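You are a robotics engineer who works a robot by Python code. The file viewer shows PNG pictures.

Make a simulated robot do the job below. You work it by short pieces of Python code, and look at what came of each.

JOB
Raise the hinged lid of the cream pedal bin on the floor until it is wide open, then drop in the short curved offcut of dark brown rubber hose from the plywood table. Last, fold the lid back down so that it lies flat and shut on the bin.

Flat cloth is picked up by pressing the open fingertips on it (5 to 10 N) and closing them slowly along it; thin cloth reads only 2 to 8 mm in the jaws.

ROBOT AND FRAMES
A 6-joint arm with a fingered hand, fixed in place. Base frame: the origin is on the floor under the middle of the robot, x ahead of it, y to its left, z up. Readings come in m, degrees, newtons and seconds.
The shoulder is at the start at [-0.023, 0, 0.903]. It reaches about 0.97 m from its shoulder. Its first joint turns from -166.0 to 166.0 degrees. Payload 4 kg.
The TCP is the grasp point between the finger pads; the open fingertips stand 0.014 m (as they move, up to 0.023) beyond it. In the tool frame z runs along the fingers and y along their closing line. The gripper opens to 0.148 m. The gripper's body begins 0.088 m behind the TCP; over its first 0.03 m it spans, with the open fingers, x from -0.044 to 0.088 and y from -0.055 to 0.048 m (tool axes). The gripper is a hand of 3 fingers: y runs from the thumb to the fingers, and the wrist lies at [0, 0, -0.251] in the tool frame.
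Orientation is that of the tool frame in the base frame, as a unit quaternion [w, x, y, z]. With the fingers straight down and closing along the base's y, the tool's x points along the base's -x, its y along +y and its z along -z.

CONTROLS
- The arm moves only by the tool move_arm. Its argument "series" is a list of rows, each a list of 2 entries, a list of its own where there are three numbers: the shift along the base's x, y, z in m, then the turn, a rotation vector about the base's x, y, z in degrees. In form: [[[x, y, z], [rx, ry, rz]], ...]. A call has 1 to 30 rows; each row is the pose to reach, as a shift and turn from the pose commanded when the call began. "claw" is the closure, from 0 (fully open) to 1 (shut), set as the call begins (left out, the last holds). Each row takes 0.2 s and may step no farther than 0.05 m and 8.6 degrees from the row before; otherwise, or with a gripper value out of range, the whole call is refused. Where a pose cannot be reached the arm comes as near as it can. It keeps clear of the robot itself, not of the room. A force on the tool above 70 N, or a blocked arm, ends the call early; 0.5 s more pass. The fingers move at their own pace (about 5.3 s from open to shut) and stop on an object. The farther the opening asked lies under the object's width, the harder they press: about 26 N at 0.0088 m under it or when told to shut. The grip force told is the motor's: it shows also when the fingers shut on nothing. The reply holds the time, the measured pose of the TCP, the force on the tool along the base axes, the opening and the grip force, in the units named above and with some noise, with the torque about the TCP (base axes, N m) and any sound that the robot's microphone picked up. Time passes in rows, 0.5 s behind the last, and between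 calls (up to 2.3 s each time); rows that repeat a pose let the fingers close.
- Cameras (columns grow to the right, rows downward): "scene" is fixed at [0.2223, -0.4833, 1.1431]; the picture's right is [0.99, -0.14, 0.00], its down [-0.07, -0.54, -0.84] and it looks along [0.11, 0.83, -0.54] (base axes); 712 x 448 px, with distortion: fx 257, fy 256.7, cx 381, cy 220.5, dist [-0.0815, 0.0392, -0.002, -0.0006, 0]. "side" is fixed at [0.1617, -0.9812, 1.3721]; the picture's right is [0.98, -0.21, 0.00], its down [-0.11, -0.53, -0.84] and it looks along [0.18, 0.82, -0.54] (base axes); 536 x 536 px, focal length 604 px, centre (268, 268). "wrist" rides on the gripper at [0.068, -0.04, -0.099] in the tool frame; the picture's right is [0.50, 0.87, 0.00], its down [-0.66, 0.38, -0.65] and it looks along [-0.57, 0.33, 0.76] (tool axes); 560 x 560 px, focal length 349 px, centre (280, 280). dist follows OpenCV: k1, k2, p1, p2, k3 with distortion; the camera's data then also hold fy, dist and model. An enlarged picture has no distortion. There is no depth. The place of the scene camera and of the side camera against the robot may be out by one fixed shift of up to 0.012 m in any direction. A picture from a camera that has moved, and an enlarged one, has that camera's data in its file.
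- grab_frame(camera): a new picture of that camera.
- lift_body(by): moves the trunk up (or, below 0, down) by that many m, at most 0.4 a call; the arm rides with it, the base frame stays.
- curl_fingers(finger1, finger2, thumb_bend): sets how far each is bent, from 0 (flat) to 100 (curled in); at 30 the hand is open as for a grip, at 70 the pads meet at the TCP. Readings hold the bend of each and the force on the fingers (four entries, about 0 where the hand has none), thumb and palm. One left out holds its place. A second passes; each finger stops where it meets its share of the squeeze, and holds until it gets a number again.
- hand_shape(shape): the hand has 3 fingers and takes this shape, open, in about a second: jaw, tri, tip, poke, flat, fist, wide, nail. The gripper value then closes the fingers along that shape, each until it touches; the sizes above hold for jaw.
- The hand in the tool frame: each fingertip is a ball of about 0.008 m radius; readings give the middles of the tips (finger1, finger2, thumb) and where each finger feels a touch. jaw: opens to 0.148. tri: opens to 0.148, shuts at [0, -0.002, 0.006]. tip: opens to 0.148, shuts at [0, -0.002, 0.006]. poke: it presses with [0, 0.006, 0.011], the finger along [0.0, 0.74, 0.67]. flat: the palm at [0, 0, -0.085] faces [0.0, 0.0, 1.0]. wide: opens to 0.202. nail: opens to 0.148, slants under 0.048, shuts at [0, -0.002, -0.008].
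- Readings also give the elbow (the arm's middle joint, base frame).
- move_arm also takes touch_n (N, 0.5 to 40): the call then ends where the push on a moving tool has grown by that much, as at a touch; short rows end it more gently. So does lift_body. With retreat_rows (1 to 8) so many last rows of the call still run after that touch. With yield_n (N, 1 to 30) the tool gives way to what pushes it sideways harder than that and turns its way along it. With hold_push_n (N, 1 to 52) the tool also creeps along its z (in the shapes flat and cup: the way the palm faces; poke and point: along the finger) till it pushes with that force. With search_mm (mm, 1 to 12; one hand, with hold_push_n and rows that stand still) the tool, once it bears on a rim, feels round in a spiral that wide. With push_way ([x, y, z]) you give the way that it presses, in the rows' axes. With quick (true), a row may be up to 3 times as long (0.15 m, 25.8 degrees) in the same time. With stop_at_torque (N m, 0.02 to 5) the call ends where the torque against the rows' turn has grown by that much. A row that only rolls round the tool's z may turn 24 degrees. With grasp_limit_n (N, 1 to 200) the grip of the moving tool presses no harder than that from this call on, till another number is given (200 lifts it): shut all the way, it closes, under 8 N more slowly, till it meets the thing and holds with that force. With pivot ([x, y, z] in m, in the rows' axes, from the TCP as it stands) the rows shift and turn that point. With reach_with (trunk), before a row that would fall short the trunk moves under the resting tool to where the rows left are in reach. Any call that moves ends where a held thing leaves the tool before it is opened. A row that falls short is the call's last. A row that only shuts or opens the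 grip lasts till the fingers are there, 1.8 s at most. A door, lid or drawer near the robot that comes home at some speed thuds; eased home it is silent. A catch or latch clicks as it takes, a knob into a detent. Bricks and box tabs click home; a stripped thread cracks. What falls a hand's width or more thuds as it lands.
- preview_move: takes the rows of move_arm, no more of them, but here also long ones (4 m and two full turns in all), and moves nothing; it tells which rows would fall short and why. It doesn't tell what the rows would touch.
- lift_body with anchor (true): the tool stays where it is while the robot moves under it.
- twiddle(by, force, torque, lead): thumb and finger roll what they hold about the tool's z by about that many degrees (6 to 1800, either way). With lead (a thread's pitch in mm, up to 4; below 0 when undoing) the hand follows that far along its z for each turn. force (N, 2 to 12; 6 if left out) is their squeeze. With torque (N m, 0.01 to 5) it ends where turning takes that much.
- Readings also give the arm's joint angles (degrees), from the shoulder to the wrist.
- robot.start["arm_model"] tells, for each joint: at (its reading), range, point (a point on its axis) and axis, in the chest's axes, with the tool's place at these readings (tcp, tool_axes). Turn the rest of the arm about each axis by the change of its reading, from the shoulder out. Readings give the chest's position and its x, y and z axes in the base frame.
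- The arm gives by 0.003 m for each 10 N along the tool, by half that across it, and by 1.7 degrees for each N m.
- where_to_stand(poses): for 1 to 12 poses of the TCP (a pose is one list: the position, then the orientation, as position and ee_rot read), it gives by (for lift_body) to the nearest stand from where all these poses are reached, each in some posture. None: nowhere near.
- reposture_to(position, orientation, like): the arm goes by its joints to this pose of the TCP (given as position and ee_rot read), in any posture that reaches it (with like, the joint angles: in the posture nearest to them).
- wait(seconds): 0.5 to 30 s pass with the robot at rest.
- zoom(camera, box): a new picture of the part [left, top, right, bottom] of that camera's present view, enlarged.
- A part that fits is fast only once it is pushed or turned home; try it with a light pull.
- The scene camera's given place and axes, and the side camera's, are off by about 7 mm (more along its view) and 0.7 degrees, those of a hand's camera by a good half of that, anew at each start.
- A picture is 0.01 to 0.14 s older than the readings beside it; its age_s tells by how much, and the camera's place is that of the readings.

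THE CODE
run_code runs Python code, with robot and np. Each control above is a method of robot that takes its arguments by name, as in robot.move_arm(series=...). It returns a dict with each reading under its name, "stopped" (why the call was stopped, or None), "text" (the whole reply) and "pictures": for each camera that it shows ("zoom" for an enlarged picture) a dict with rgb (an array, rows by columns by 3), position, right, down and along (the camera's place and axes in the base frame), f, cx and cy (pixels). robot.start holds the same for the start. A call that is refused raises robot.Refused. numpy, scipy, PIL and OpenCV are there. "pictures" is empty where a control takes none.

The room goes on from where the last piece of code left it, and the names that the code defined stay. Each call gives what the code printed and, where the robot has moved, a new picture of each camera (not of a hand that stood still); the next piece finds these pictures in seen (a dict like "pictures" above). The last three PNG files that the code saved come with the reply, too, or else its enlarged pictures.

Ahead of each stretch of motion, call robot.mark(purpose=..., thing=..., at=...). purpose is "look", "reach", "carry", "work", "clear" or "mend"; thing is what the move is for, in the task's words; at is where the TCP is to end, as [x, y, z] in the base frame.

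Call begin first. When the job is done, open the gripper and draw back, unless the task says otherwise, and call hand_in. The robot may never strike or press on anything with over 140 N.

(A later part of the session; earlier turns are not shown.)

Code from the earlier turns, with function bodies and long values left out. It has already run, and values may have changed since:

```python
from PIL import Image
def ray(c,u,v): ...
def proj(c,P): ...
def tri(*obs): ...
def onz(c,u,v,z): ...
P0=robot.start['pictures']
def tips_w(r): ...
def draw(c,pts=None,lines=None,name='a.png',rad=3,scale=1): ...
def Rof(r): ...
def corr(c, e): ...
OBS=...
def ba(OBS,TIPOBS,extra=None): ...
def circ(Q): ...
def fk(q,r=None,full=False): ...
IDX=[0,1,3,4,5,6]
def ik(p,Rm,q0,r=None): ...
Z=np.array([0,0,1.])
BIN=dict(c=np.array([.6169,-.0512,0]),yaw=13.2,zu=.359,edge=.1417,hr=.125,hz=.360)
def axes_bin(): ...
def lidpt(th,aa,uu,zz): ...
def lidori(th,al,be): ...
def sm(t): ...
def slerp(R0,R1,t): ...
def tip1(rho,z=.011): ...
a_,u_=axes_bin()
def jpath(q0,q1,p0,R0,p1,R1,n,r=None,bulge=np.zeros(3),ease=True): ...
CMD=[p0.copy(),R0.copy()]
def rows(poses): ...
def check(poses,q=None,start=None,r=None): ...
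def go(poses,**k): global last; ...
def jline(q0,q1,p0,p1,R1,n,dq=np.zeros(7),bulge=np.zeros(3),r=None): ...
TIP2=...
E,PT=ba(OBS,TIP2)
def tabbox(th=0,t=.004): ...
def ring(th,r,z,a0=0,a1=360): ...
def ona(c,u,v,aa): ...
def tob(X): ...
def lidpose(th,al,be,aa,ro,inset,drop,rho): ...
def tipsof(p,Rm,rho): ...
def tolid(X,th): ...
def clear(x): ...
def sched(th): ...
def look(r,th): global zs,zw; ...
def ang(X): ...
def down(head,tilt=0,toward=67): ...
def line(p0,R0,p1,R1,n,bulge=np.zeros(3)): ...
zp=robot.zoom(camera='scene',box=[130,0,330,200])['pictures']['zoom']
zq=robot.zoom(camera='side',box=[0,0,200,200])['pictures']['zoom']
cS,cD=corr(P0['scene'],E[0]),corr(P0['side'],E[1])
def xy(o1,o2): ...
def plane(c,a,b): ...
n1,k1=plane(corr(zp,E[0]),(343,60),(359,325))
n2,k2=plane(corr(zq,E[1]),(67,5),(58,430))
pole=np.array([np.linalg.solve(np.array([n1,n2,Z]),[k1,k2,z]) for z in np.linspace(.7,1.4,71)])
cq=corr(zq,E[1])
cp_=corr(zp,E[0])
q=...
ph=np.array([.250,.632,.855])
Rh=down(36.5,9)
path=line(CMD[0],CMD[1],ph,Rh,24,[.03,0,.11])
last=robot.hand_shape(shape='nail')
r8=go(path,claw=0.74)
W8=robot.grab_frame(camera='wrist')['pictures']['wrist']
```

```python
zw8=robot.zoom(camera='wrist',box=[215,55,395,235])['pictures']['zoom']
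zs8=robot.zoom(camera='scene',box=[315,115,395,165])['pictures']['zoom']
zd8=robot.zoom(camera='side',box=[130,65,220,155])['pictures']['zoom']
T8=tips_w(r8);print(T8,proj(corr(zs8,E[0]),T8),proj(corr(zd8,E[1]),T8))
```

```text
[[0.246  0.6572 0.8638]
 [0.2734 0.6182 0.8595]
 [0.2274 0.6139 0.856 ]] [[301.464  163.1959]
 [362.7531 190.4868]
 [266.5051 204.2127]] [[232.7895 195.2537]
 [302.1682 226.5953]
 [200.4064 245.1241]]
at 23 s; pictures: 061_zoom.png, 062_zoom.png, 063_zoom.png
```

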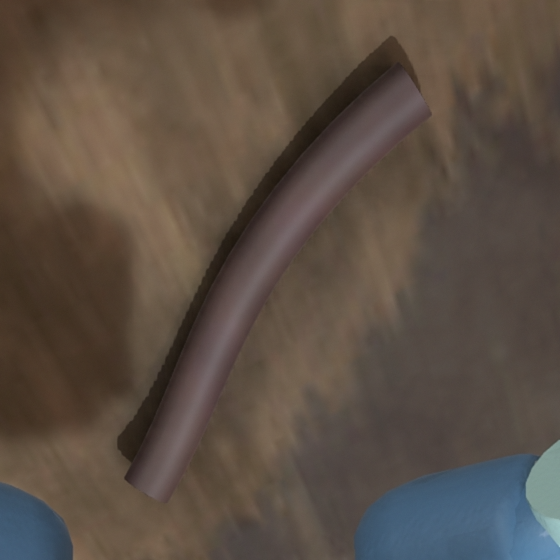

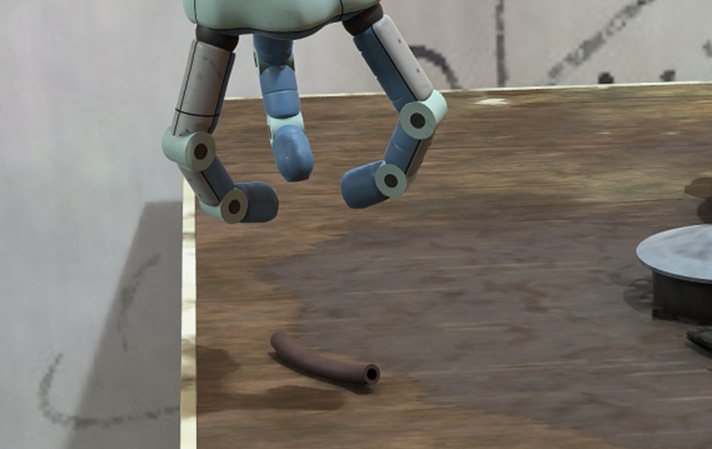

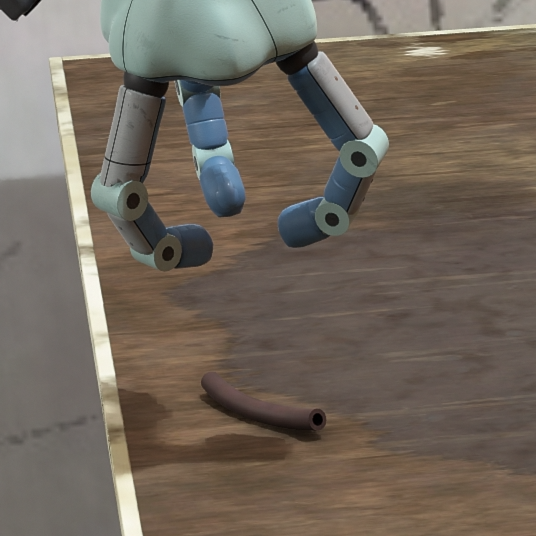

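```python
TIP3=TIP2+[(0,zs8,T8[0],296,164,2),(0,zs8,T8[1],358,190,2),(0,zs8,T8[2],261,203,2),(1,zd8,T8[0],226,197,2),(1,zd8,T8[1],297,228,2),(1,zd8,T8[2],194,246,2)]
OBS['hoseN']=[(1,zd8,317.5,419,1.5),(0,zs8,372.5,374,1.5),(2,zw8,146,490,2)]
OBS['hoseF']=[(1,zd8,211,383,2),(0,zs8,279,341,2),(2,zw8,415,89,2)]
E2,PT2=ba(OBS,TIP3)
cw,cs,cd=corr(zw8,E2[2]),corr(zs8,E2[0]),corr(zd8,E2[1])
print(proj(cs,T8),proj(cd,T8))
cl_w=[(146,490),(186,405),(222,325),(258,260),(300,204),(355,143),(415,89)]
cl_d=np.array([(317.5,419),(300,417.5),(280,414.5),(262,411),(245,405),(228,396),(211,383)])
cl_s=np.array([(372.5,374),(355,372.5),(335,369.5),(318,364),(300,356),(279,341)])
def dense(c): return np.concatenate([np.linspace(c[i],c[i+1],40) for i in range(len(c)-1)])
HC=[]
for u,v in cl_w:
    zz=np.linspace(.75,.785,141);X=np.array([onz(cw,u,v,z) for z in zz])
    d=sum(np.linalg.norm(proj(c,X)[:,None]-dense(l)[None],axis=2).min(1)**2 for c,l in ((cd,cl_d),(cs,cl_s)))
    HC.append(X[d.argmin()])
HC=np.array(HC);print(HC)
print('diam',57/cw['f']*((HC[3]-cw['position'])@cw['along']))
d=HC[5]-HC[1];print(np.degrees(np.arctan2(d[1],d[0])));d=HC[4]-HC[2];print(np.degrees(np.arctan2(d[1],d[0])))
```

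```text
cost 14.306541255064063 max 2.777834679041366
[[ 0.0025 -0.0003  0.0092  0.0733  0.2325  0.5275]
 [ 0.002   0.0002 -0.0032 -0.404   0.0492  0.7246]
 [-0.0001  0.0033 -0.0083 -0.2254 -0.0953  0.0594]]
spot [ 0.6315 -0.0932  0.3916]
spot2 [ 0.7147 -0.0704  0.3768]
spot3 [ 0.6914 -0.1296  0.372 ]
spot4 [ 0.5267 -0.0973  0.3775]
spot5 [ 0.5963 -0.0117  0.3912]
tabL [0.6167 0.0961 0.3594]
tabR [0.6833 0.0833 0.356 ]
hingeL [ 0.5542 -0.1581  0.3644]
hingeR [ 0.6209 -0.172   0.3615]
tNR [0.8981 0.3034 0.7588]
tNL [0.181  0.3111 0.7588]
tFR [0.8935 1.2886 0.7588]
hoseN [0.2755 0.6206 0.7689]
hoseF [0.2317 0.6919 0.7653]
foot [0.2515 0.337  0.    ]
green [0.6879 1.3978 0.816 ]
blk [0.907  0.0725 0.6329]
[[296.0249 163.2918]
 [357.4819 190.5165]
 [261.1036 204.5096]] [[226.4389 196.6006]
 [296.0646 227.8212]
 [194.2162 246.6721]]
[[0.2754 0.6206 0.769 ]
 [0.2642 0.635  0.766 ]
 [0.2536 0.6474 0.7648]
 [0.2457 0.6579 0.7648]
 [0.2402 0.6682 0.7648]
 [0.235  0.6801 0.7655]
 [0.2322 0.6922 0.764 ]]
diam 0.010203412801859182
122.9195230798423
122.78795759436922
at 23 s; pictures: none, as the robot has not moved
```

```python
Rg=down(33,0);hm=np.array([.2485,.6545,.7645])
pg=hm+.005*Rg[:,1];pg[2]=.768
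path=[]
for t in np.linspace(0,1,8)[1:]:
    s=.3*t+.7*sm(t);sx=min(1,sm(min(1,t*1.3)))
    p=CMD[0]+(pg-CMD[0])*np.array([sx,sx,s]);path.append((p,slerp(CMD[1],Rg,s)))
check(path)
pv=robot.preview_move(series=rows(path))['text'];print(pv)
if 'every row is in reach' in pv:
    robot.mark(purpose='reach',thing='short curved offcut of dark brown rubber hose',at=[pg[0],pg[1],.76])
    r9=go(path)
    zw9=robot.zoom(camera='wrist',box=[140,60,440,360])['pictures']['zoom']
    zd9=robot.zoom(camera='side',box=[130,85,220,175])['pictures']['zoom']
    print((HC-np.array(r9['position']))@Rof(r9))
    draw(corr(zw9,E2[2]),tips_w(r9),[HC],name='a.png');draw(corr(zd9,E2[1]),tips_w(r9),[HC],name='b.png')
```

```text
[0.25  0.634 0.848] d 0.007 0.8 [-71.  44.  51. -14.  72.  37.] 0.0 el [0.13 0.27 1.12] wr [0.24 0.6  1.1 ]
[0.251 0.64  0.835] d 0.014 1.4 [-71.  47.  47. -14.  74.  37.] 0.0 el [0.13 0.28 1.1 ] wr [0.24 0.61 1.08]
[0.252 0.647 0.82 ] d 0.017 1.7 [-71.  51.  42. -13.  77.  37.] 0.0 el [0.13 0.3  1.08] wr [0.24 0.63 1.07]
[0.252 0.653 0.803] d 0.018 1.9 [-71.  56.  35. -13.  81.  37.] 0.0 el [0.13 0.31 1.05] wr [0.25 0.64 1.05]
[0.253 0.657 0.788] d 0.016 1.7 [-70.  60.  29. -13.  84.  37.] 0.0 el [0.13 0.32 1.02] wr [0.25 0.65 1.04]
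[0.253 0.657 0.775] d 0.012 1.4 [-70.  64.  24. -13.  87.  37.] 0.0 el [0.13 0.33 1.  ] wr [0.25 0.65 1.03]
[0.253 0.657 0.768] d 0.007 0.8 [-70.  66.  20. -13.  89.  37.] 0.0 el [0.12 0.34 0.99] wr [0.25 0.66 1.02]
every row is in reach
fingertips at the last pose, as now bent (base frame): [[0.25, 0.685, 0.776], [0.275, 0.645, 0.776], [0.229, 0.642, 0.776]]
time_s: 24.7
position: [0.2506, 0.6579, 0.7675]
ee_rot: [0.0, 0.479, 0.878, -0.001]
wrist_force: [-0.6, 0.5, 0.8]
moment: [-0.01, 0.0, 0.01]
grip_width: 0.0385
grip_force: 0.0
shape: nail
bend: [64.0, 64.0, 53.0]
finger forces: [0.1, 0.1, 0.0, 0.0, 0.0, 0.0]
fingertips: [[0.0242, 0.0141, -0.008], [-0.0236, 0.0129, -0.0077], [-0.0001, -0.027, -0.0075]]
joint angles: [-70.0, 65.0, 0.0, 22.6, -12.7, 87.8, 37.2]
elbow: [0.1222, 0.3338, 0.9919]
joints allow a turn about the tool's z of: [130.0, -210.0]
trunk travel left (down, up): [-0.058, 0.259]
chest position: [-0.0505, -0.001, 0.9097]
chest axes: [[0.9724, 0.0, -0.2335], [0.0, 1.0, 0.0001], [0.2335, -0.0001, 0.9724]]
err [-0.0021  0.0007 -0.0005] [-0.1007  0.0547 -0.2301]
[[-0.0448  0.0007 -0.0015]
 [-0.0266 -0.0009  0.0015]
 [-0.0104 -0.0031  0.0028]
 [ 0.0027 -0.0041  0.0028]
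 [ 0.0143 -0.0031  0.0027]
 [ 0.0271 -0.0011  0.002 ]
 [ 0.0388  0.0031  0.0035]]
at 25 s; pictures: scene, wrist, side, a.png, b.png
```

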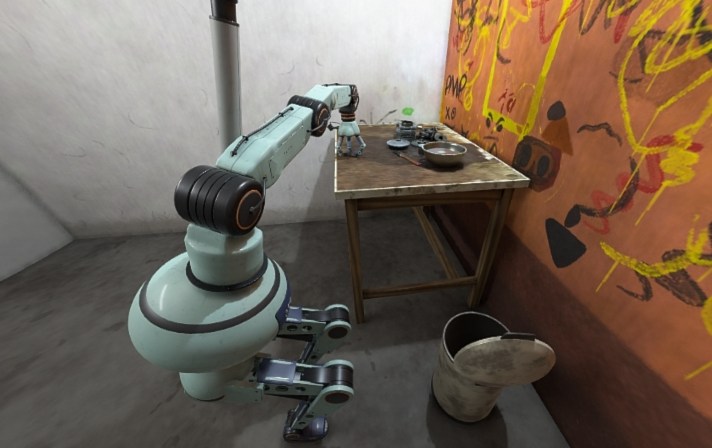

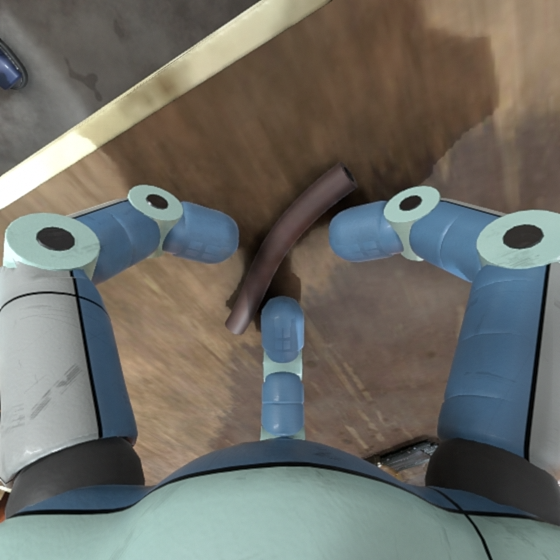

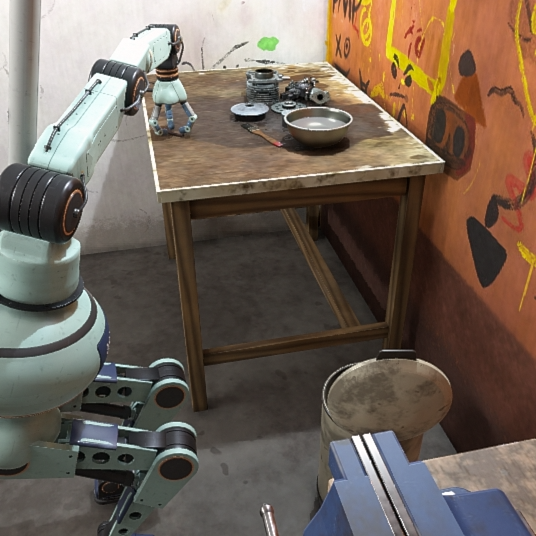

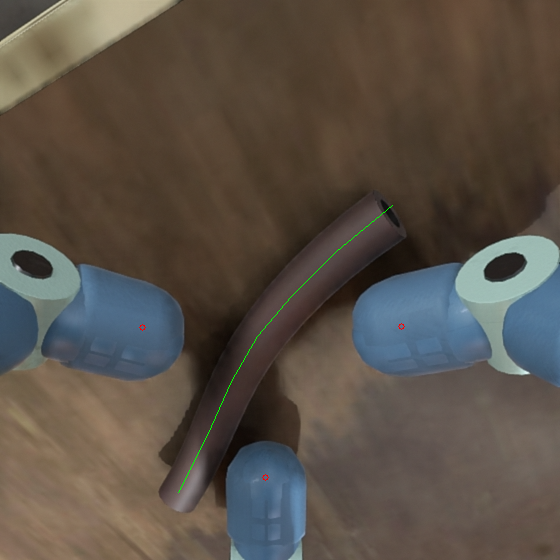

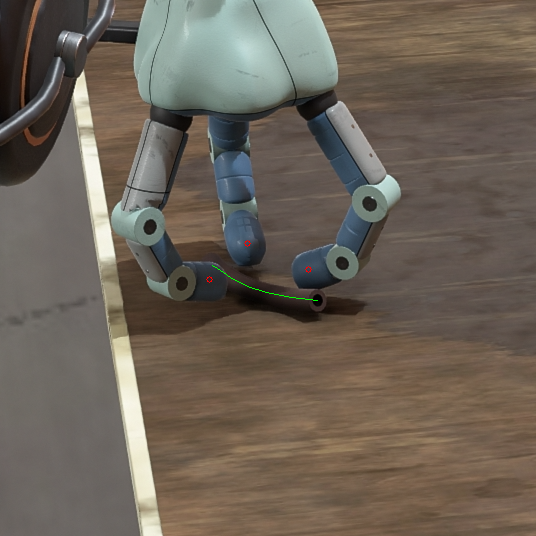

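```python
still=[[[0,0,0],[0,0,0]]]
r10=robot.move_arm(series=still*4,hold_push_n=3);print(r10['text'])
last=r10
if r10['wrist_force'][2]>1.5:
    r11=robot.move_arm(series=still*8,claw=1.0,grasp_limit_n=5,hold_push_n=3);print(r11['text']);last=r11
zw9=robot.zoom(camera='wrist',box=[140,100,440,400])['pictures']['zoom']
zd9=robot.zoom(camera='side',box=[130,85,220,175])['pictures']['zoom']
```

```text
time_s: 25.9
position: [0.2494, 0.6569, 0.7628]
ee_rot: [0.0, 0.479, 0.878, -0.001]
wrist_force: [-0.1, -0.5, -0.3]
mean force: [0.41, -0.02, -0.2]
moment: [0.0, 0.0, -0.02]
grip_width: 0.0385
grip_force: 0.0
shape: nail
bend: [64.0, 64.0, 53.0]
finger forces: [0.0, 0.0, 0.0, 0.0, 0.0, 0.0]
fingertips: [[0.0242, 0.0141, -0.008], [-0.0236, 0.0129, -0.0077], [-0.0001, -0.027, -0.0075]]
joint angles: [-69.9, 64.6, 0.0, 24.2, -12.8, 86.5, 37.4]
elbow: [0.1255, 0.3356, 0.9963]
joints allow a turn about the tool's z of: [130.0, -210.0]
trunk travel left (down, up): [-0.058, 0.259]
chest position: [-0.0505, -0.0009, 0.9096]
chest axes: [[0.9724, 0.0, -0.2334], [0.0, 1.0, 0.0], [0.2334, 0.0, 0.9724]]
at 26 s; pictures: scene, wrist, side, 070_zoom.png, 071_zoom.png
```

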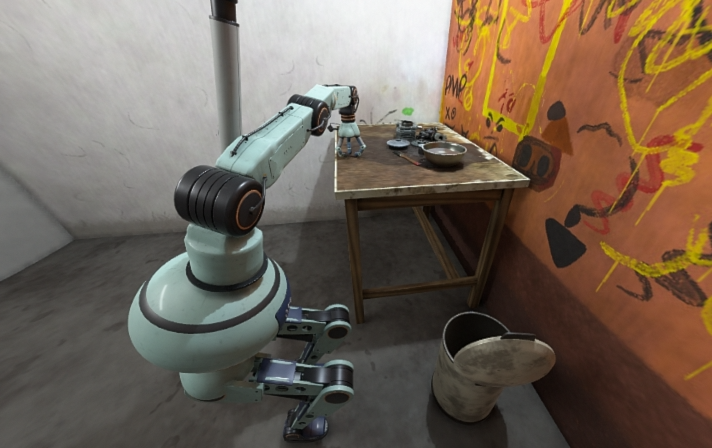

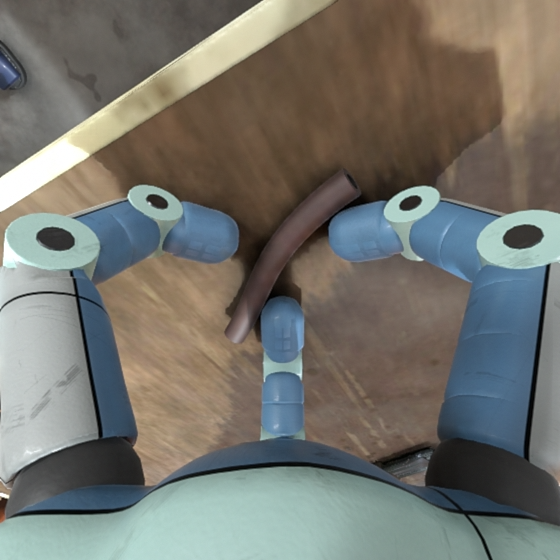

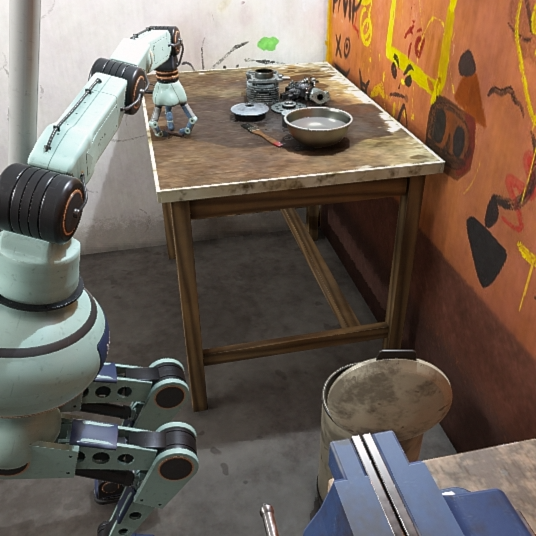

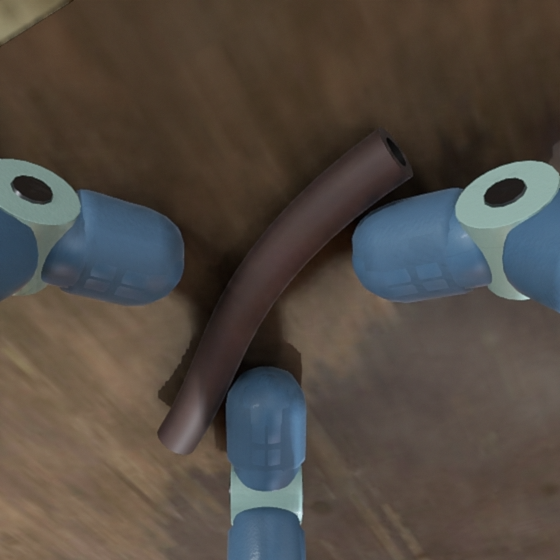

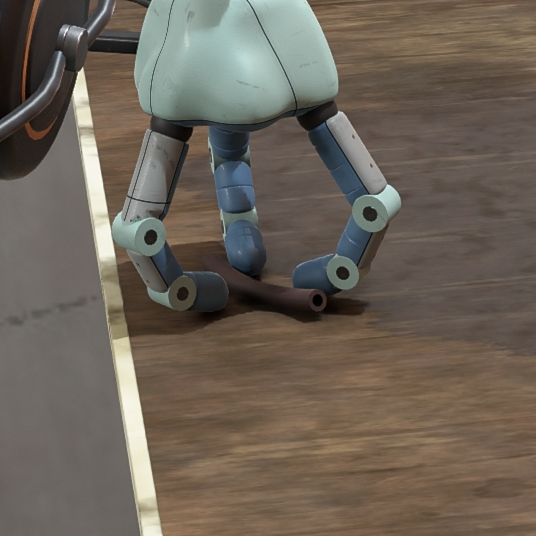

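```python
r10=robot.move_arm(series=still*6,hold_push_n=3);print(r10['text'])
last=r10
if max(r10['wrist_force'][2],r10['mean force'][2])>1.3:
    r11=robot.move_arm(series=still*8,claw=1.0,grasp_limit_n=5,hold_push_n=3);print(r11['text']);last=r11
zw9=robot.zoom(camera='wrist',box=[140,100,440,400])['pictures']['zoom']
zd9=robot.zoom(camera='side',box=[130,85,220,175])['pictures']['zoom']
```

```text
time_s: 27.3
position: [0.2502, 0.6561, 0.7599]
ee_rot: [0.0, 0.479, 0.878, 0.001]
wrist_force: [-0.3, 0.6, 3.4]
mean force: [-0.16, 0.2, 1.59]
moment: [0.06, 0.0, 0.03]
grip_width: 0.0385
grip_force: 0.0
shape: nail
bend: [64.0, 64.0, 53.0]
finger forces: [1.9, 0.7, 0.0, 0.0, 0.6, 0.0]
fingertips: [[0.0234, 0.0132, -0.0086], [-0.0239, 0.0138, -0.0081], [-0.0001, -0.027, -0.0075]]
touch: [[0.0191, 0.0111, -0.0004], [-0.0211, 0.01, -0.0002], [0.0001, -0.0265, -0.0003]]
joint angles: [-69.9, 64.5, 0.0, 24.9, -12.8, 85.8, 37.5]
elbow: [0.126, 0.3324, 0.9986]
joints allow a turn about the tool's z of: [130.0, -210.0]
trunk travel left (down, up): [-0.058, 0.259]
chest position: [-0.0506, -0.001, 0.9096]
chest axes: [[0.9724, 0.0, -0.2333], [0.0, 1.0, 0.0001], [0.2333, -0.0001, 0.9724]]
time_s: 30.8
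position: [0.2513, 0.6558, 0.761]
ee_rot: [0.0, 0.479, 0.878, 0.0]
wrist_force: [-0.4, 0.5, 3.0]
mean force: [0.02, -0.21, 2.75]
moment: [0.01, 0.0, 0.01]
grip_width: 0.0082
grip_force: 4.6
shape: nail
bend: [75.0, 74.0, 58.0]
finger forces: [5.6, 5.7, 0.0, 0.1, 6.4, 0.1]
fingertips: [[0.0057, 0.0032, -0.0094], [-0.007, 0.0044, -0.0081], [-0.0001, -0.0168, -0.0086]]
touch: [[0.0026, 0.0012, -0.0058], [-0.004, 0.0012, -0.0055], [-0.0002, -0.0122, -0.0062]]
joint angles: [-69.9, 64.4, 0.0, 25.2, -12.8, 85.9, 37.5]
elbow: [0.1265, 0.3302, 0.9982]
joints allow a turn about the tool's z of: [130.0, -210.0]
trunk travel left (down, up): [-0.058, 0.259]
chest position: [-0.0506, -0.0011, 0.9096]
chest axes: [[0.9724, 0.0, -0.2334], [0.0, 1.0, 0.0002], [0.2334, -0.0002, 0.9724]]
at 31 s; pictures: scene, wrist, side, 075_zoom.png, 076_zoom.png
```

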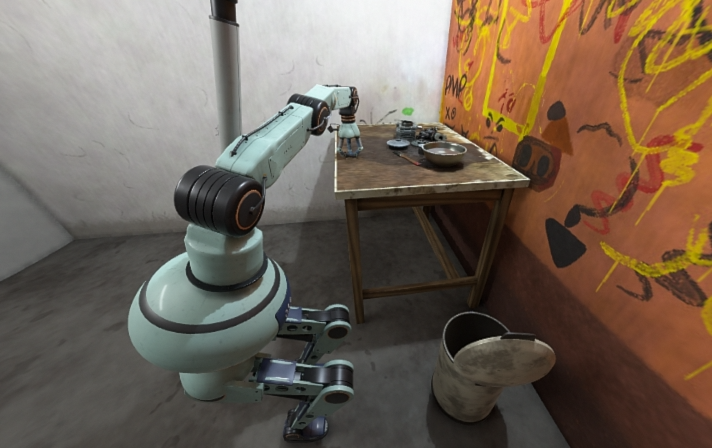

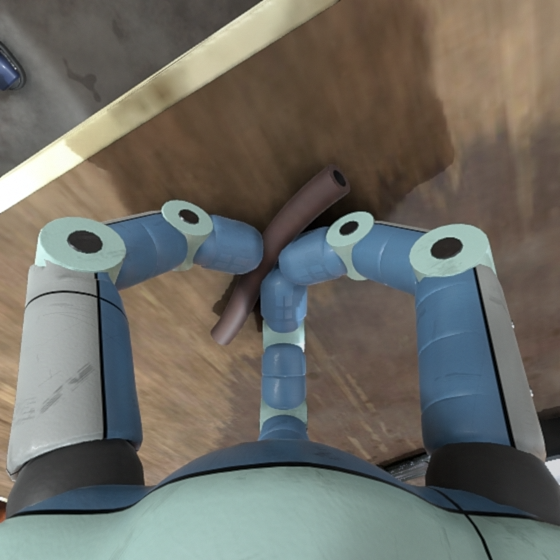

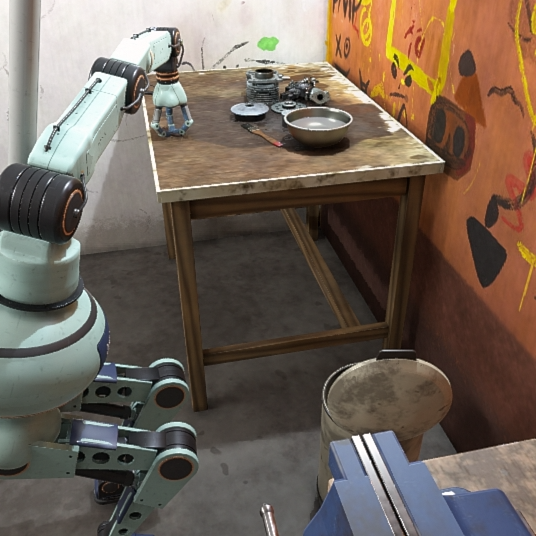

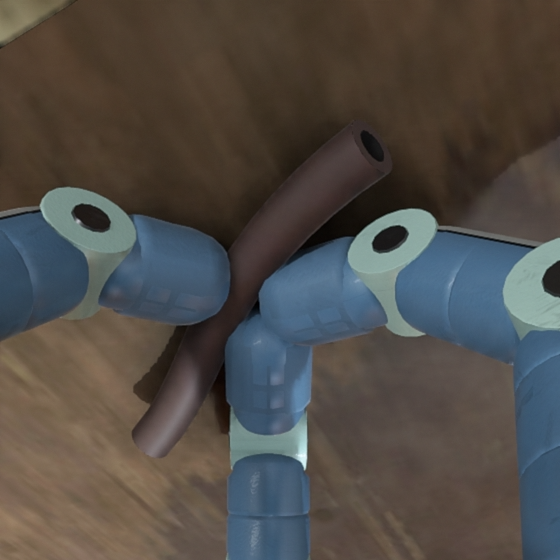

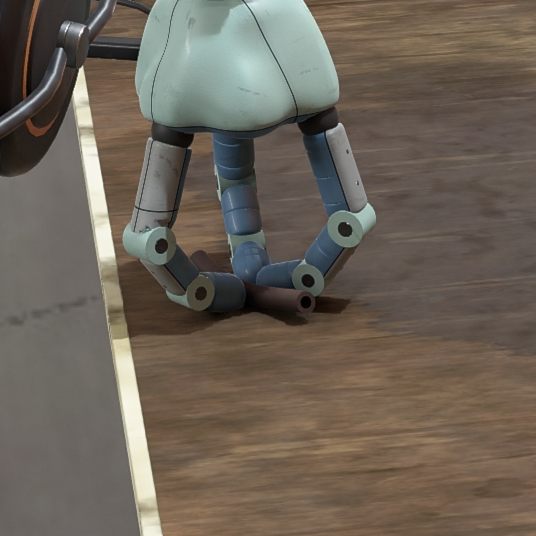

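```python
CMD[0],CMD[1]=np.array([.2527,.6572,.7605]),Rg
lift=[(CMD[0]+[0,0,dz]+np.array([-.3,-.7,0])*dr,Rg) for dz,dr in [(.005,0),(.012,0),(.020,.002),(.028,.005),(.036,.009)]]
robot.mark(purpose='carry',thing='short curved offcut of dark brown rubber hose',at=lift[-1][0].tolist())
r12=go(lift)
zw9=robot.zoom(camera='wrist',box=[140,100,440,400])['pictures']['zoom']
zd9=robot.zoom(camera='side',box=[130,75,220,165])['pictures']['zoom']
```

```text
time_s: 32.2
position: [0.247, 0.6509, 0.7938]
ee_rot: [0.001, 0.479, 0.878, 0.0]
wrist_force: [0.3, -0.1, -0.1]
moment: [-0.02, -0.02, 0.0]
grip_width: 0.0074
grip_force: 5.4
shape: nail
bend: [75.0, 74.0, 58.0]
finger forces: [0.1, 0.0, 0.0, 0.0, 4.5, 0.0]
fingertips: [[0.0057, 0.0032, -0.0094], [-0.007, 0.0044, -0.0081], [-0.0001, -0.0168, -0.0086]]
touch: [-, -, [0.0002, -0.0112, -0.0053]]
joint angles: [-70.5, 61.2, 0.0, 26.2, -12.8, 88.1, 37.6]
elbow: [0.1233, 0.3262, 1.0209]
joints allow a turn about the tool's z of: [130.0, -210.0]
trunk travel left (down, up): [-0.058, 0.259]
chest position: [-0.0505, -0.001, 0.9096]
chest axes: [[0.9724, 0.0, -0.2334], [0.0, 1.0, 0.0001], [0.2334, -0.0001, 0.9724]]
err [-0.003   0.     -0.0027] [-0.0547 -0.1007 -0.2301]
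at 32 s; pictures: scene, wrist, side, 079_zoom.png, 080_zoom.png
```

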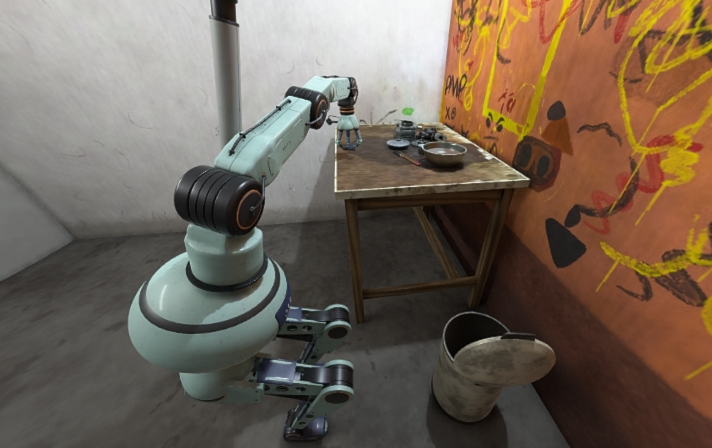

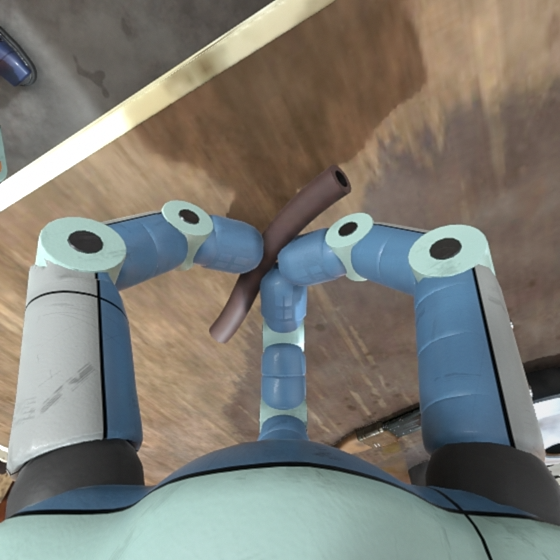

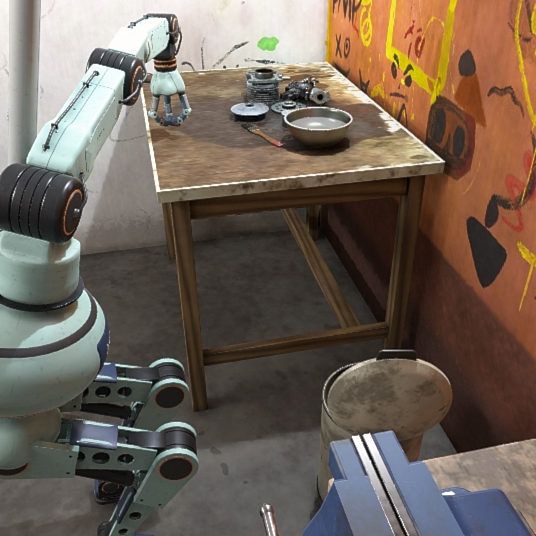

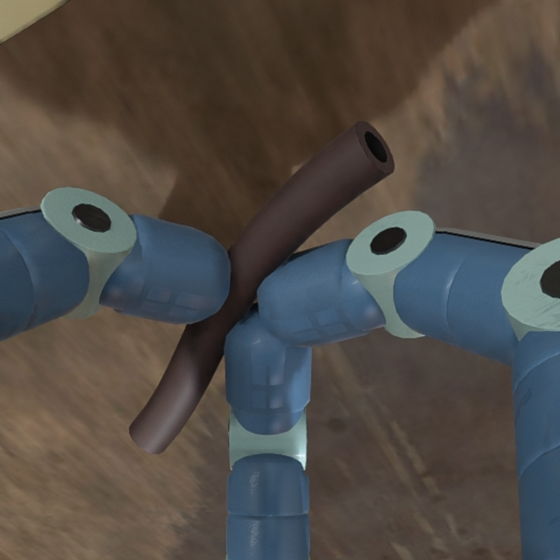

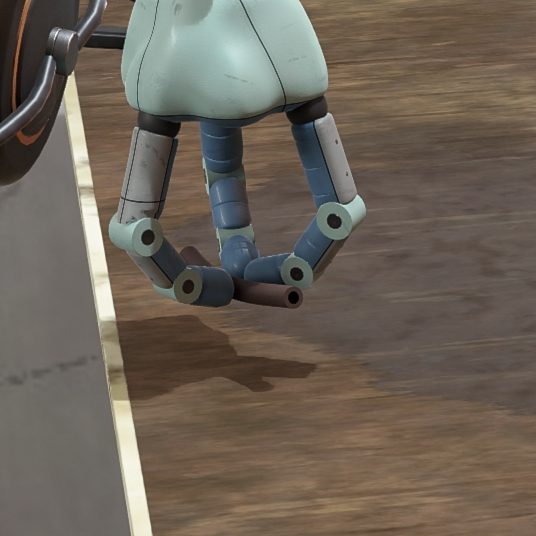

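```python
def bez(Ps,R0,R1,n,ease=.6,rfun=lambda s:s):
    Ps=np.array(Ps);t=np.linspace(0,1,400)[:,None]
    C=(1-t)**3*Ps[0]+3*(1-t)**2*t*Ps[1]+3*(1-t)*t*t*Ps[2]+t**3*Ps[3]
    L=np.r_[0,np.cumsum(np.linalg.norm(np.diff(C,axis=0),axis=1))];out=[]
    for x in np.linspace(0,1,n+1)[1:]:
        s=(1-ease)*x+ease*sm(x)
        out.append((np.array([np.interp(s*L[-1],L,C[:,k]) for k in range(3)]),slerp(R0,R1,rfun(s))))
    return out
pd=BIN['c']+.012*u_+.345*Z;Rd=down(17,9,0)
path=bez([CMD[0],[.36,.36,.95],[.60,-.02,.88],pd],CMD[1],Rd,30,.7)
check(path);print(robot.preview_move(series=rows(path))['text'])
```

```text
[0.254 0.639 0.802] d 0.014 0.2 [-70.  57.  32. -13.  86.  38.] 0.0 el [0.13 0.31 1.04] wr [0.25 0.64 1.05]
[0.261 0.624 0.81 ] d 0.018 0.3 [-69.  53.  40. -13.  83.  38.] 0.0 el [0.13 0.3  1.07] wr [0.26 0.62 1.06]
[0.268 0.604 0.819] d 0.023 0.4 [-68.  48.  47. -13.  80.  38.] 0.0 el [0.14 0.28 1.09] wr [0.27 0.6  1.07]
[0.278 0.581 0.828] d 0.027 0.4 [-67.  43.  54. -13.  77.  37.] 0.0 el [0.14 0.26 1.12] wr [0.28 0.58 1.08]
[0.29  0.554 0.838] d 0.031 0.5 [-65.  39.  60. -13.  75.  37.] 0.0 el [0.15 0.24 1.14] wr [0.29 0.55 1.09]
[0.303 0.524 0.847] d 0.034 0.6 [-63.  34.  66. -14.  73.  36.] 0.0 el [0.15 0.21 1.16] wr [0.3  0.52 1.1 ]
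[0.319 0.491 0.856] d 0.037 0.6 [-61.  29.  72. -14.  71.  34.] 0.0 el [0.15 0.19 1.18] wr [0.31 0.49 1.11]
[0.336 0.455 0.862] d 0.04 0.7 [-57.  25.  77. -14.  70.  32.] 0.0 el [0.16 0.16 1.19] wr [0.33 0.45 1.11]
[0.354 0.417 0.866] d 0.043 0.7 [-54.  21.  82. -13.  68.  29.] 0.0 el [0.16 0.14 1.2 ] wr [0.34 0.42 1.12]
[0.375 0.377 0.868] d 0.045 0.7 [-49.  18.  86. -13.  66.  25.] 0.0 el [0.16 0.11 1.21] wr [0.36 0.38 1.12]
[0.396 0.336 0.866] d 0.046 0.8 [-44.  15.  89. -12.  64.  21.] 0.0 el [0.16 0.09 1.22] wr [0.38 0.33 1.12]
[0.418 0.294 0.859] d 0.048 0.8 [-39.  14.  92. -12.  62.  16.] 0.0 el [0.16 0.08 1.22] wr [0.4  0.29 1.11]
[0.441 0.253 0.848] d 0.049 0.8 [-33.  13.  94. -11.  59.  11.] 0.0 el [0.16 0.06 1.23] wr [0.43 0.25 1.1 ]
[0.464 0.212 0.833] d 0.049 0.8 [-27.  13.  95.  -9.  56.   5.] 0.0 el [0.17 0.06 1.22] wr [0.45 0.21 1.08]
[0.487 0.173 0.812] d 0.05 0.8 [-21.  15.  95.  -8.  53.   0.] 0.0 el [0.18 0.05 1.22] wr [0.47 0.17 1.06]
[0.508 0.136 0.786] d 0.05 0.8 [-16.  18.  95.  -6.  50.  -5.] 0.0 el [0.2  0.04 1.21] wr [0.49 0.13 1.04]
[0.528 0.103 0.755] d 0.049 0.8 [-12.  21.  94.  -5.  46.  -9.] 0.0 el [0.22 0.03 1.19] wr [0.5 0.1 1. ]
[0.546 0.074 0.72 ] d 0.049 0.8 [ -8.  25.  93.  -4.  43. -13.] 0.0 el [0.24 0.03 1.17] wr [0.52 0.07 0.97]
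[0.562 0.048 0.683] d 0.048 0.8 [ -5.  30.  91.  -2.  39. -16.] 0.0 el [0.26 0.02 1.15] wr [0.54 0.05 0.93]
[0.575 0.027 0.644] d 0.046 0.8 [ -3.  35.  89.  -1.  36. -18.] 0.0 el [0.28 0.01 1.12] wr [0.55 0.03 0.89]
[0.586 0.01  0.604] d 0.045 0.7 [ -1.  40.  86.  -0.  34. -20.] 0.0 el [0.3  0.   1.09] wr [0.56 0.01 0.85]
[ 0.595 -0.003  0.565] d 0.043 0.7 [  0.  46.  82.   1.  31. -21.] 0.0 el [ 0.32 -0.    1.06] wr [ 0.56 -0.    0.81]
[ 0.602 -0.014  0.527] d 0.04 0.7 [  1.  51.  79.   1.  29. -22.] 0.0 el [ 0.33 -0.01  1.03] wr [ 0.57 -0.01  0.78]
[ 0.608 -0.022  0.491] d 0.037 0.6 [  2.  56.  75.   2.  28. -23.] 0.0 el [ 0.34 -0.01  1.  ] wr [ 0.57 -0.02  0.74]
[ 0.612 -0.027  0.457] d 0.034 0.6 [  2.  61.  71.   2.  27. -23.] 0.0 el [ 0.35 -0.02  0.97] wr [ 0.58 -0.03  0.71]
[ 0.615 -0.031  0.427] d 0.031 0.5 [  3.  65.  67.   3.  26. -23.] 0.0 el [ 0.35 -0.02  0.94] wr [ 0.58 -0.03  0.67]
[ 0.617 -0.034  0.4  ] d 0.027 0.4 [  3.  69.  63.   3.  26. -23.] 0.0 el [ 0.35 -0.02  0.91] wr [ 0.58 -0.03  0.65]
[ 0.618 -0.035  0.377] d 0.023 0.4 [  3.  73.  59.   3.  26. -23.] 0.0 el [ 0.35 -0.02  0.89] wr [ 0.58 -0.04  0.62]
[ 0.619 -0.036  0.359] d 0.018 0.3 [  3.  76.  56.   3.  26. -23.] 0.0 el [ 0.35 -0.02  0.87] wr [ 0.58 -0.04  0.61]
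[ 0.62  -0.037  0.345] d 0.014 0.2 [  3.  78.  53.   3.  26. -22.] 0.0 el [ 0.35 -0.02  0.85] wr [ 0.58 -0.04  0.59]
every row is in reach
fingertips at the last pose, as now bent (base frame): [[0.618, -0.03, 0.352], [0.622, -0.043, 0.352], [0.6, -0.042, 0.348]]
at 32 s; pictures: scene, wrist, side
```

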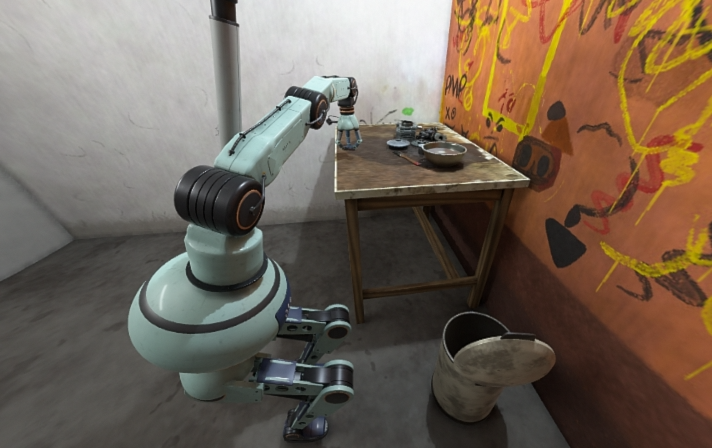

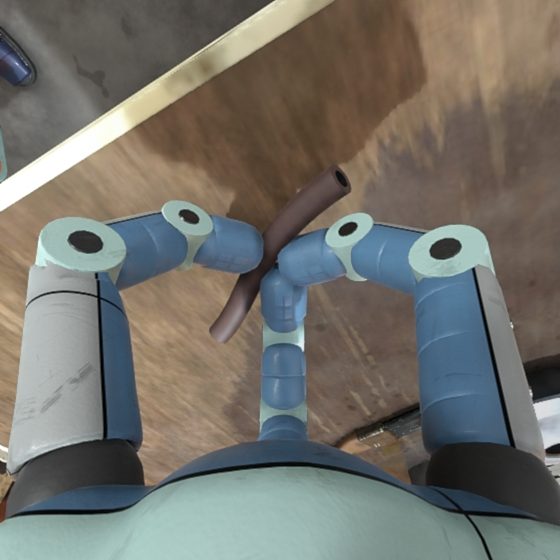

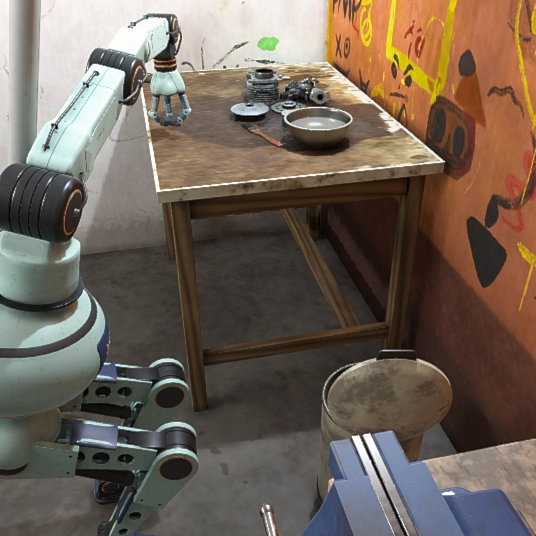

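```python
pd=pd+[.004,0,0]
path=bez([CMD[0],[.36,.36,.95],[.60,-.02,.88],pd],CMD[1],Rd,30,.65)
robot.mark(purpose='carry',thing='short curved offcut of dark brown rubber hose',at=pd.tolist())
r13=go(path)
zs=robot.zoom(camera='scene',box=[400,270,580,400])['pictures']['zoom']
```

```text
time_s: 38.5
position: [0.62, -0.0362, 0.3424]
ee_rot: [0.061, 0.594, 0.801, 0.044]
wrist_force: [-0.4, 0.3, 0.8]
moment: [-0.01, 0.01, -0.02]
grip_width: 0.0073
grip_force: 4.5
shape: nail
bend: [75.0, 74.0, 58.0]
finger forces: [0.0, 0.1, 0.1, 0.0, 4.5, 0.1]
fingertips: [[0.0057, 0.0032, -0.0094], [-0.007, 0.0044, -0.0081], [-0.0001, -0.0168, -0.0086]]
touch: [-, -, [-0.0001, -0.0108, -0.0057]]
joint angles: [3.1, 79.2, 0.0, 51.2, 2.5, 27.4, -22.0]
elbow: [0.3476, -0.0225, 0.8473]
joints allow a turn about the tool's z of: [190.0, -150.0]
trunk travel left (down, up): [-0.058, 0.259]
chest position: [-0.0504, -0.0009, 0.9096]
chest axes: [[0.9723, 0.0, -0.2336], [0.0, 1.0, 0.0], [0.2336, 0.0, 0.9723]]
err [-0.0038  0.0007 -0.0026] [-0.0951  0.3741 -0.1268]
at 38 s; pictures: scene, wrist, side, 085_zoom.png
```

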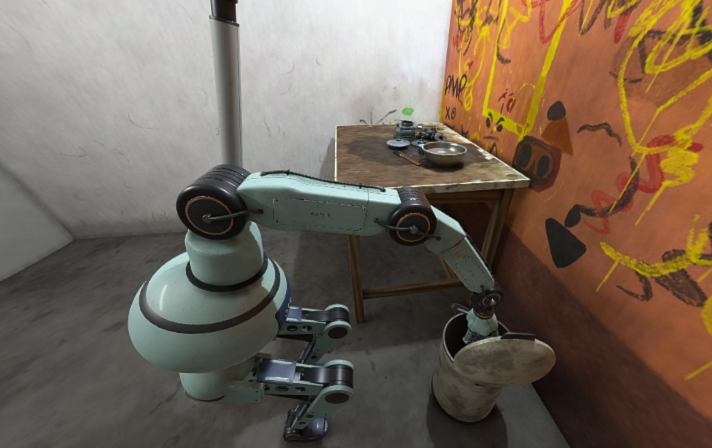

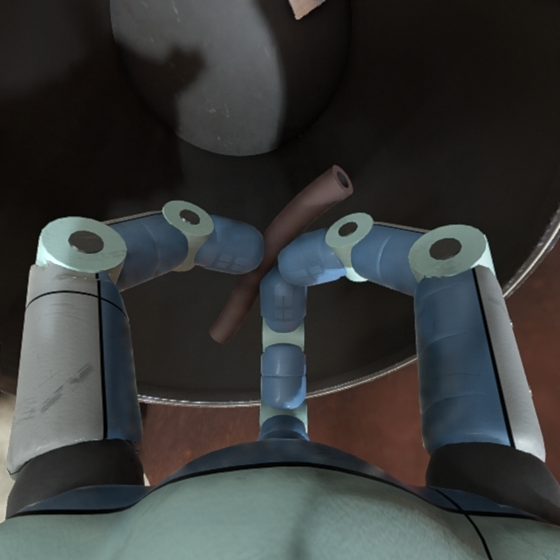

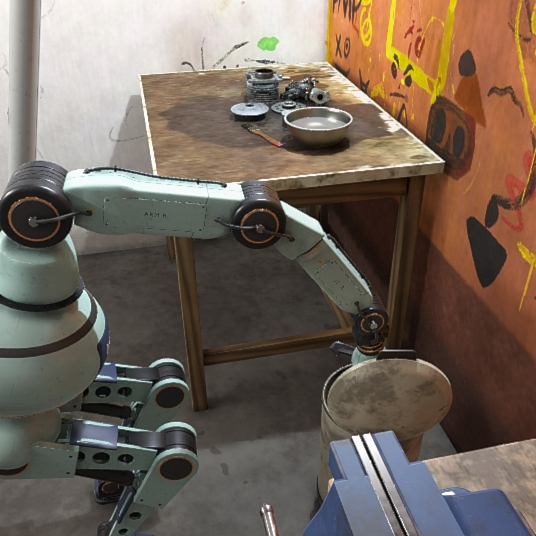

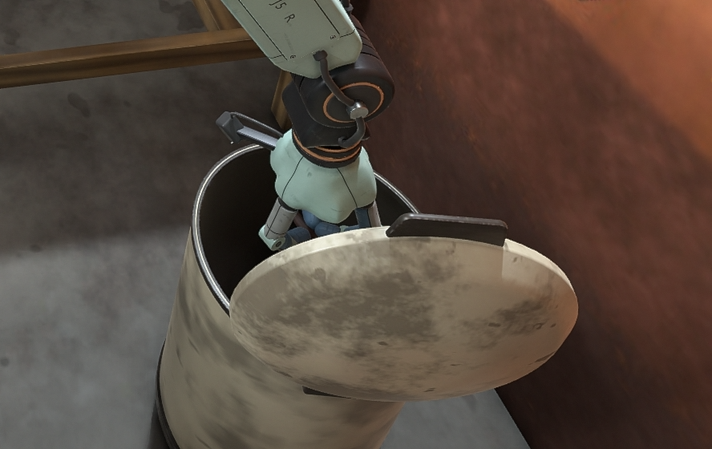

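```python
cW=corr(seen['wrist'],E2[2])
Q=np.array([onz(cW,u,v,.347) for u,v in [(140,394),(200,400),(255,399),(320,390),(415,353),(505,291),(558,228),(5,355)]])
x,f=circ(Q);print(x,f)
To=tipsof(np.array(r13['position']),Rof(r13),.082);print(np.linalg.norm(To[:,:2]-x[:2],axis=1),To[:,2],tob(To))
```

```text
[ 0.6099 -0.0432  0.1202] [-0.0013 -0.001  -0.0002  0.002  -0.0004  0.0003 -0.0006  0.0012]
[0.0917 0.0856 0.0687] [0.3391 0.3456 0.3247] [[ 0.0006  0.0949  0.3391]
 [ 0.0713 -0.0281  0.3456]
 [-0.0692 -0.028   0.3247]]
at 38 s; pictures: none, as the robot has not moved
```

```python
robot.mark(purpose='clear',thing='short curved offcut of dark brown rubber hose',at=pd.tolist())
last=r14=robot.hand_shape(shape='jaw');print(r14['text'])
zw=robot.zoom(camera='wrist',box=[90,0,370,280])['pictures']['zoom']
```

```text
time_s: 39.4
position: [0.6217, -0.0359, 0.3431]
ee_rot: [0.062, 0.594, 0.8, 0.046]
wrist_force: [0.4, -1.1, 0.4]
moment: [-0.01, 0.02, -0.03]
grip_width: 0.1405
grip_force: 0.0
shape: jaw
bend: [33.0, 31.0, 32.0]
finger forces: [0.1, 0.0, 0.0, 0.0, 0.1, 0.0]
fingertips: [[0.0663, 0.0376, 0.0078], [-0.0678, 0.0403, 0.0072], [-0.0004, -0.0788, 0.0076]]
joint angles: [3.1, 79.0, 0.0, 51.5, 2.5, 27.1, -22.0]
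elbow: [0.3475, -0.0218, 0.8457]
trunk travel left (down, up): [-0.058, 0.259]
chest position: [-0.0506, -0.0009, 0.9096]
chest axes: [[0.9724, 0.0, -0.2334], [0.0, 1.0, 0.0], [0.2334, 0.0, 0.9724]]
heard: thud
at 40 s; pictures: scene, wrist, side, 088_zoom.png
```

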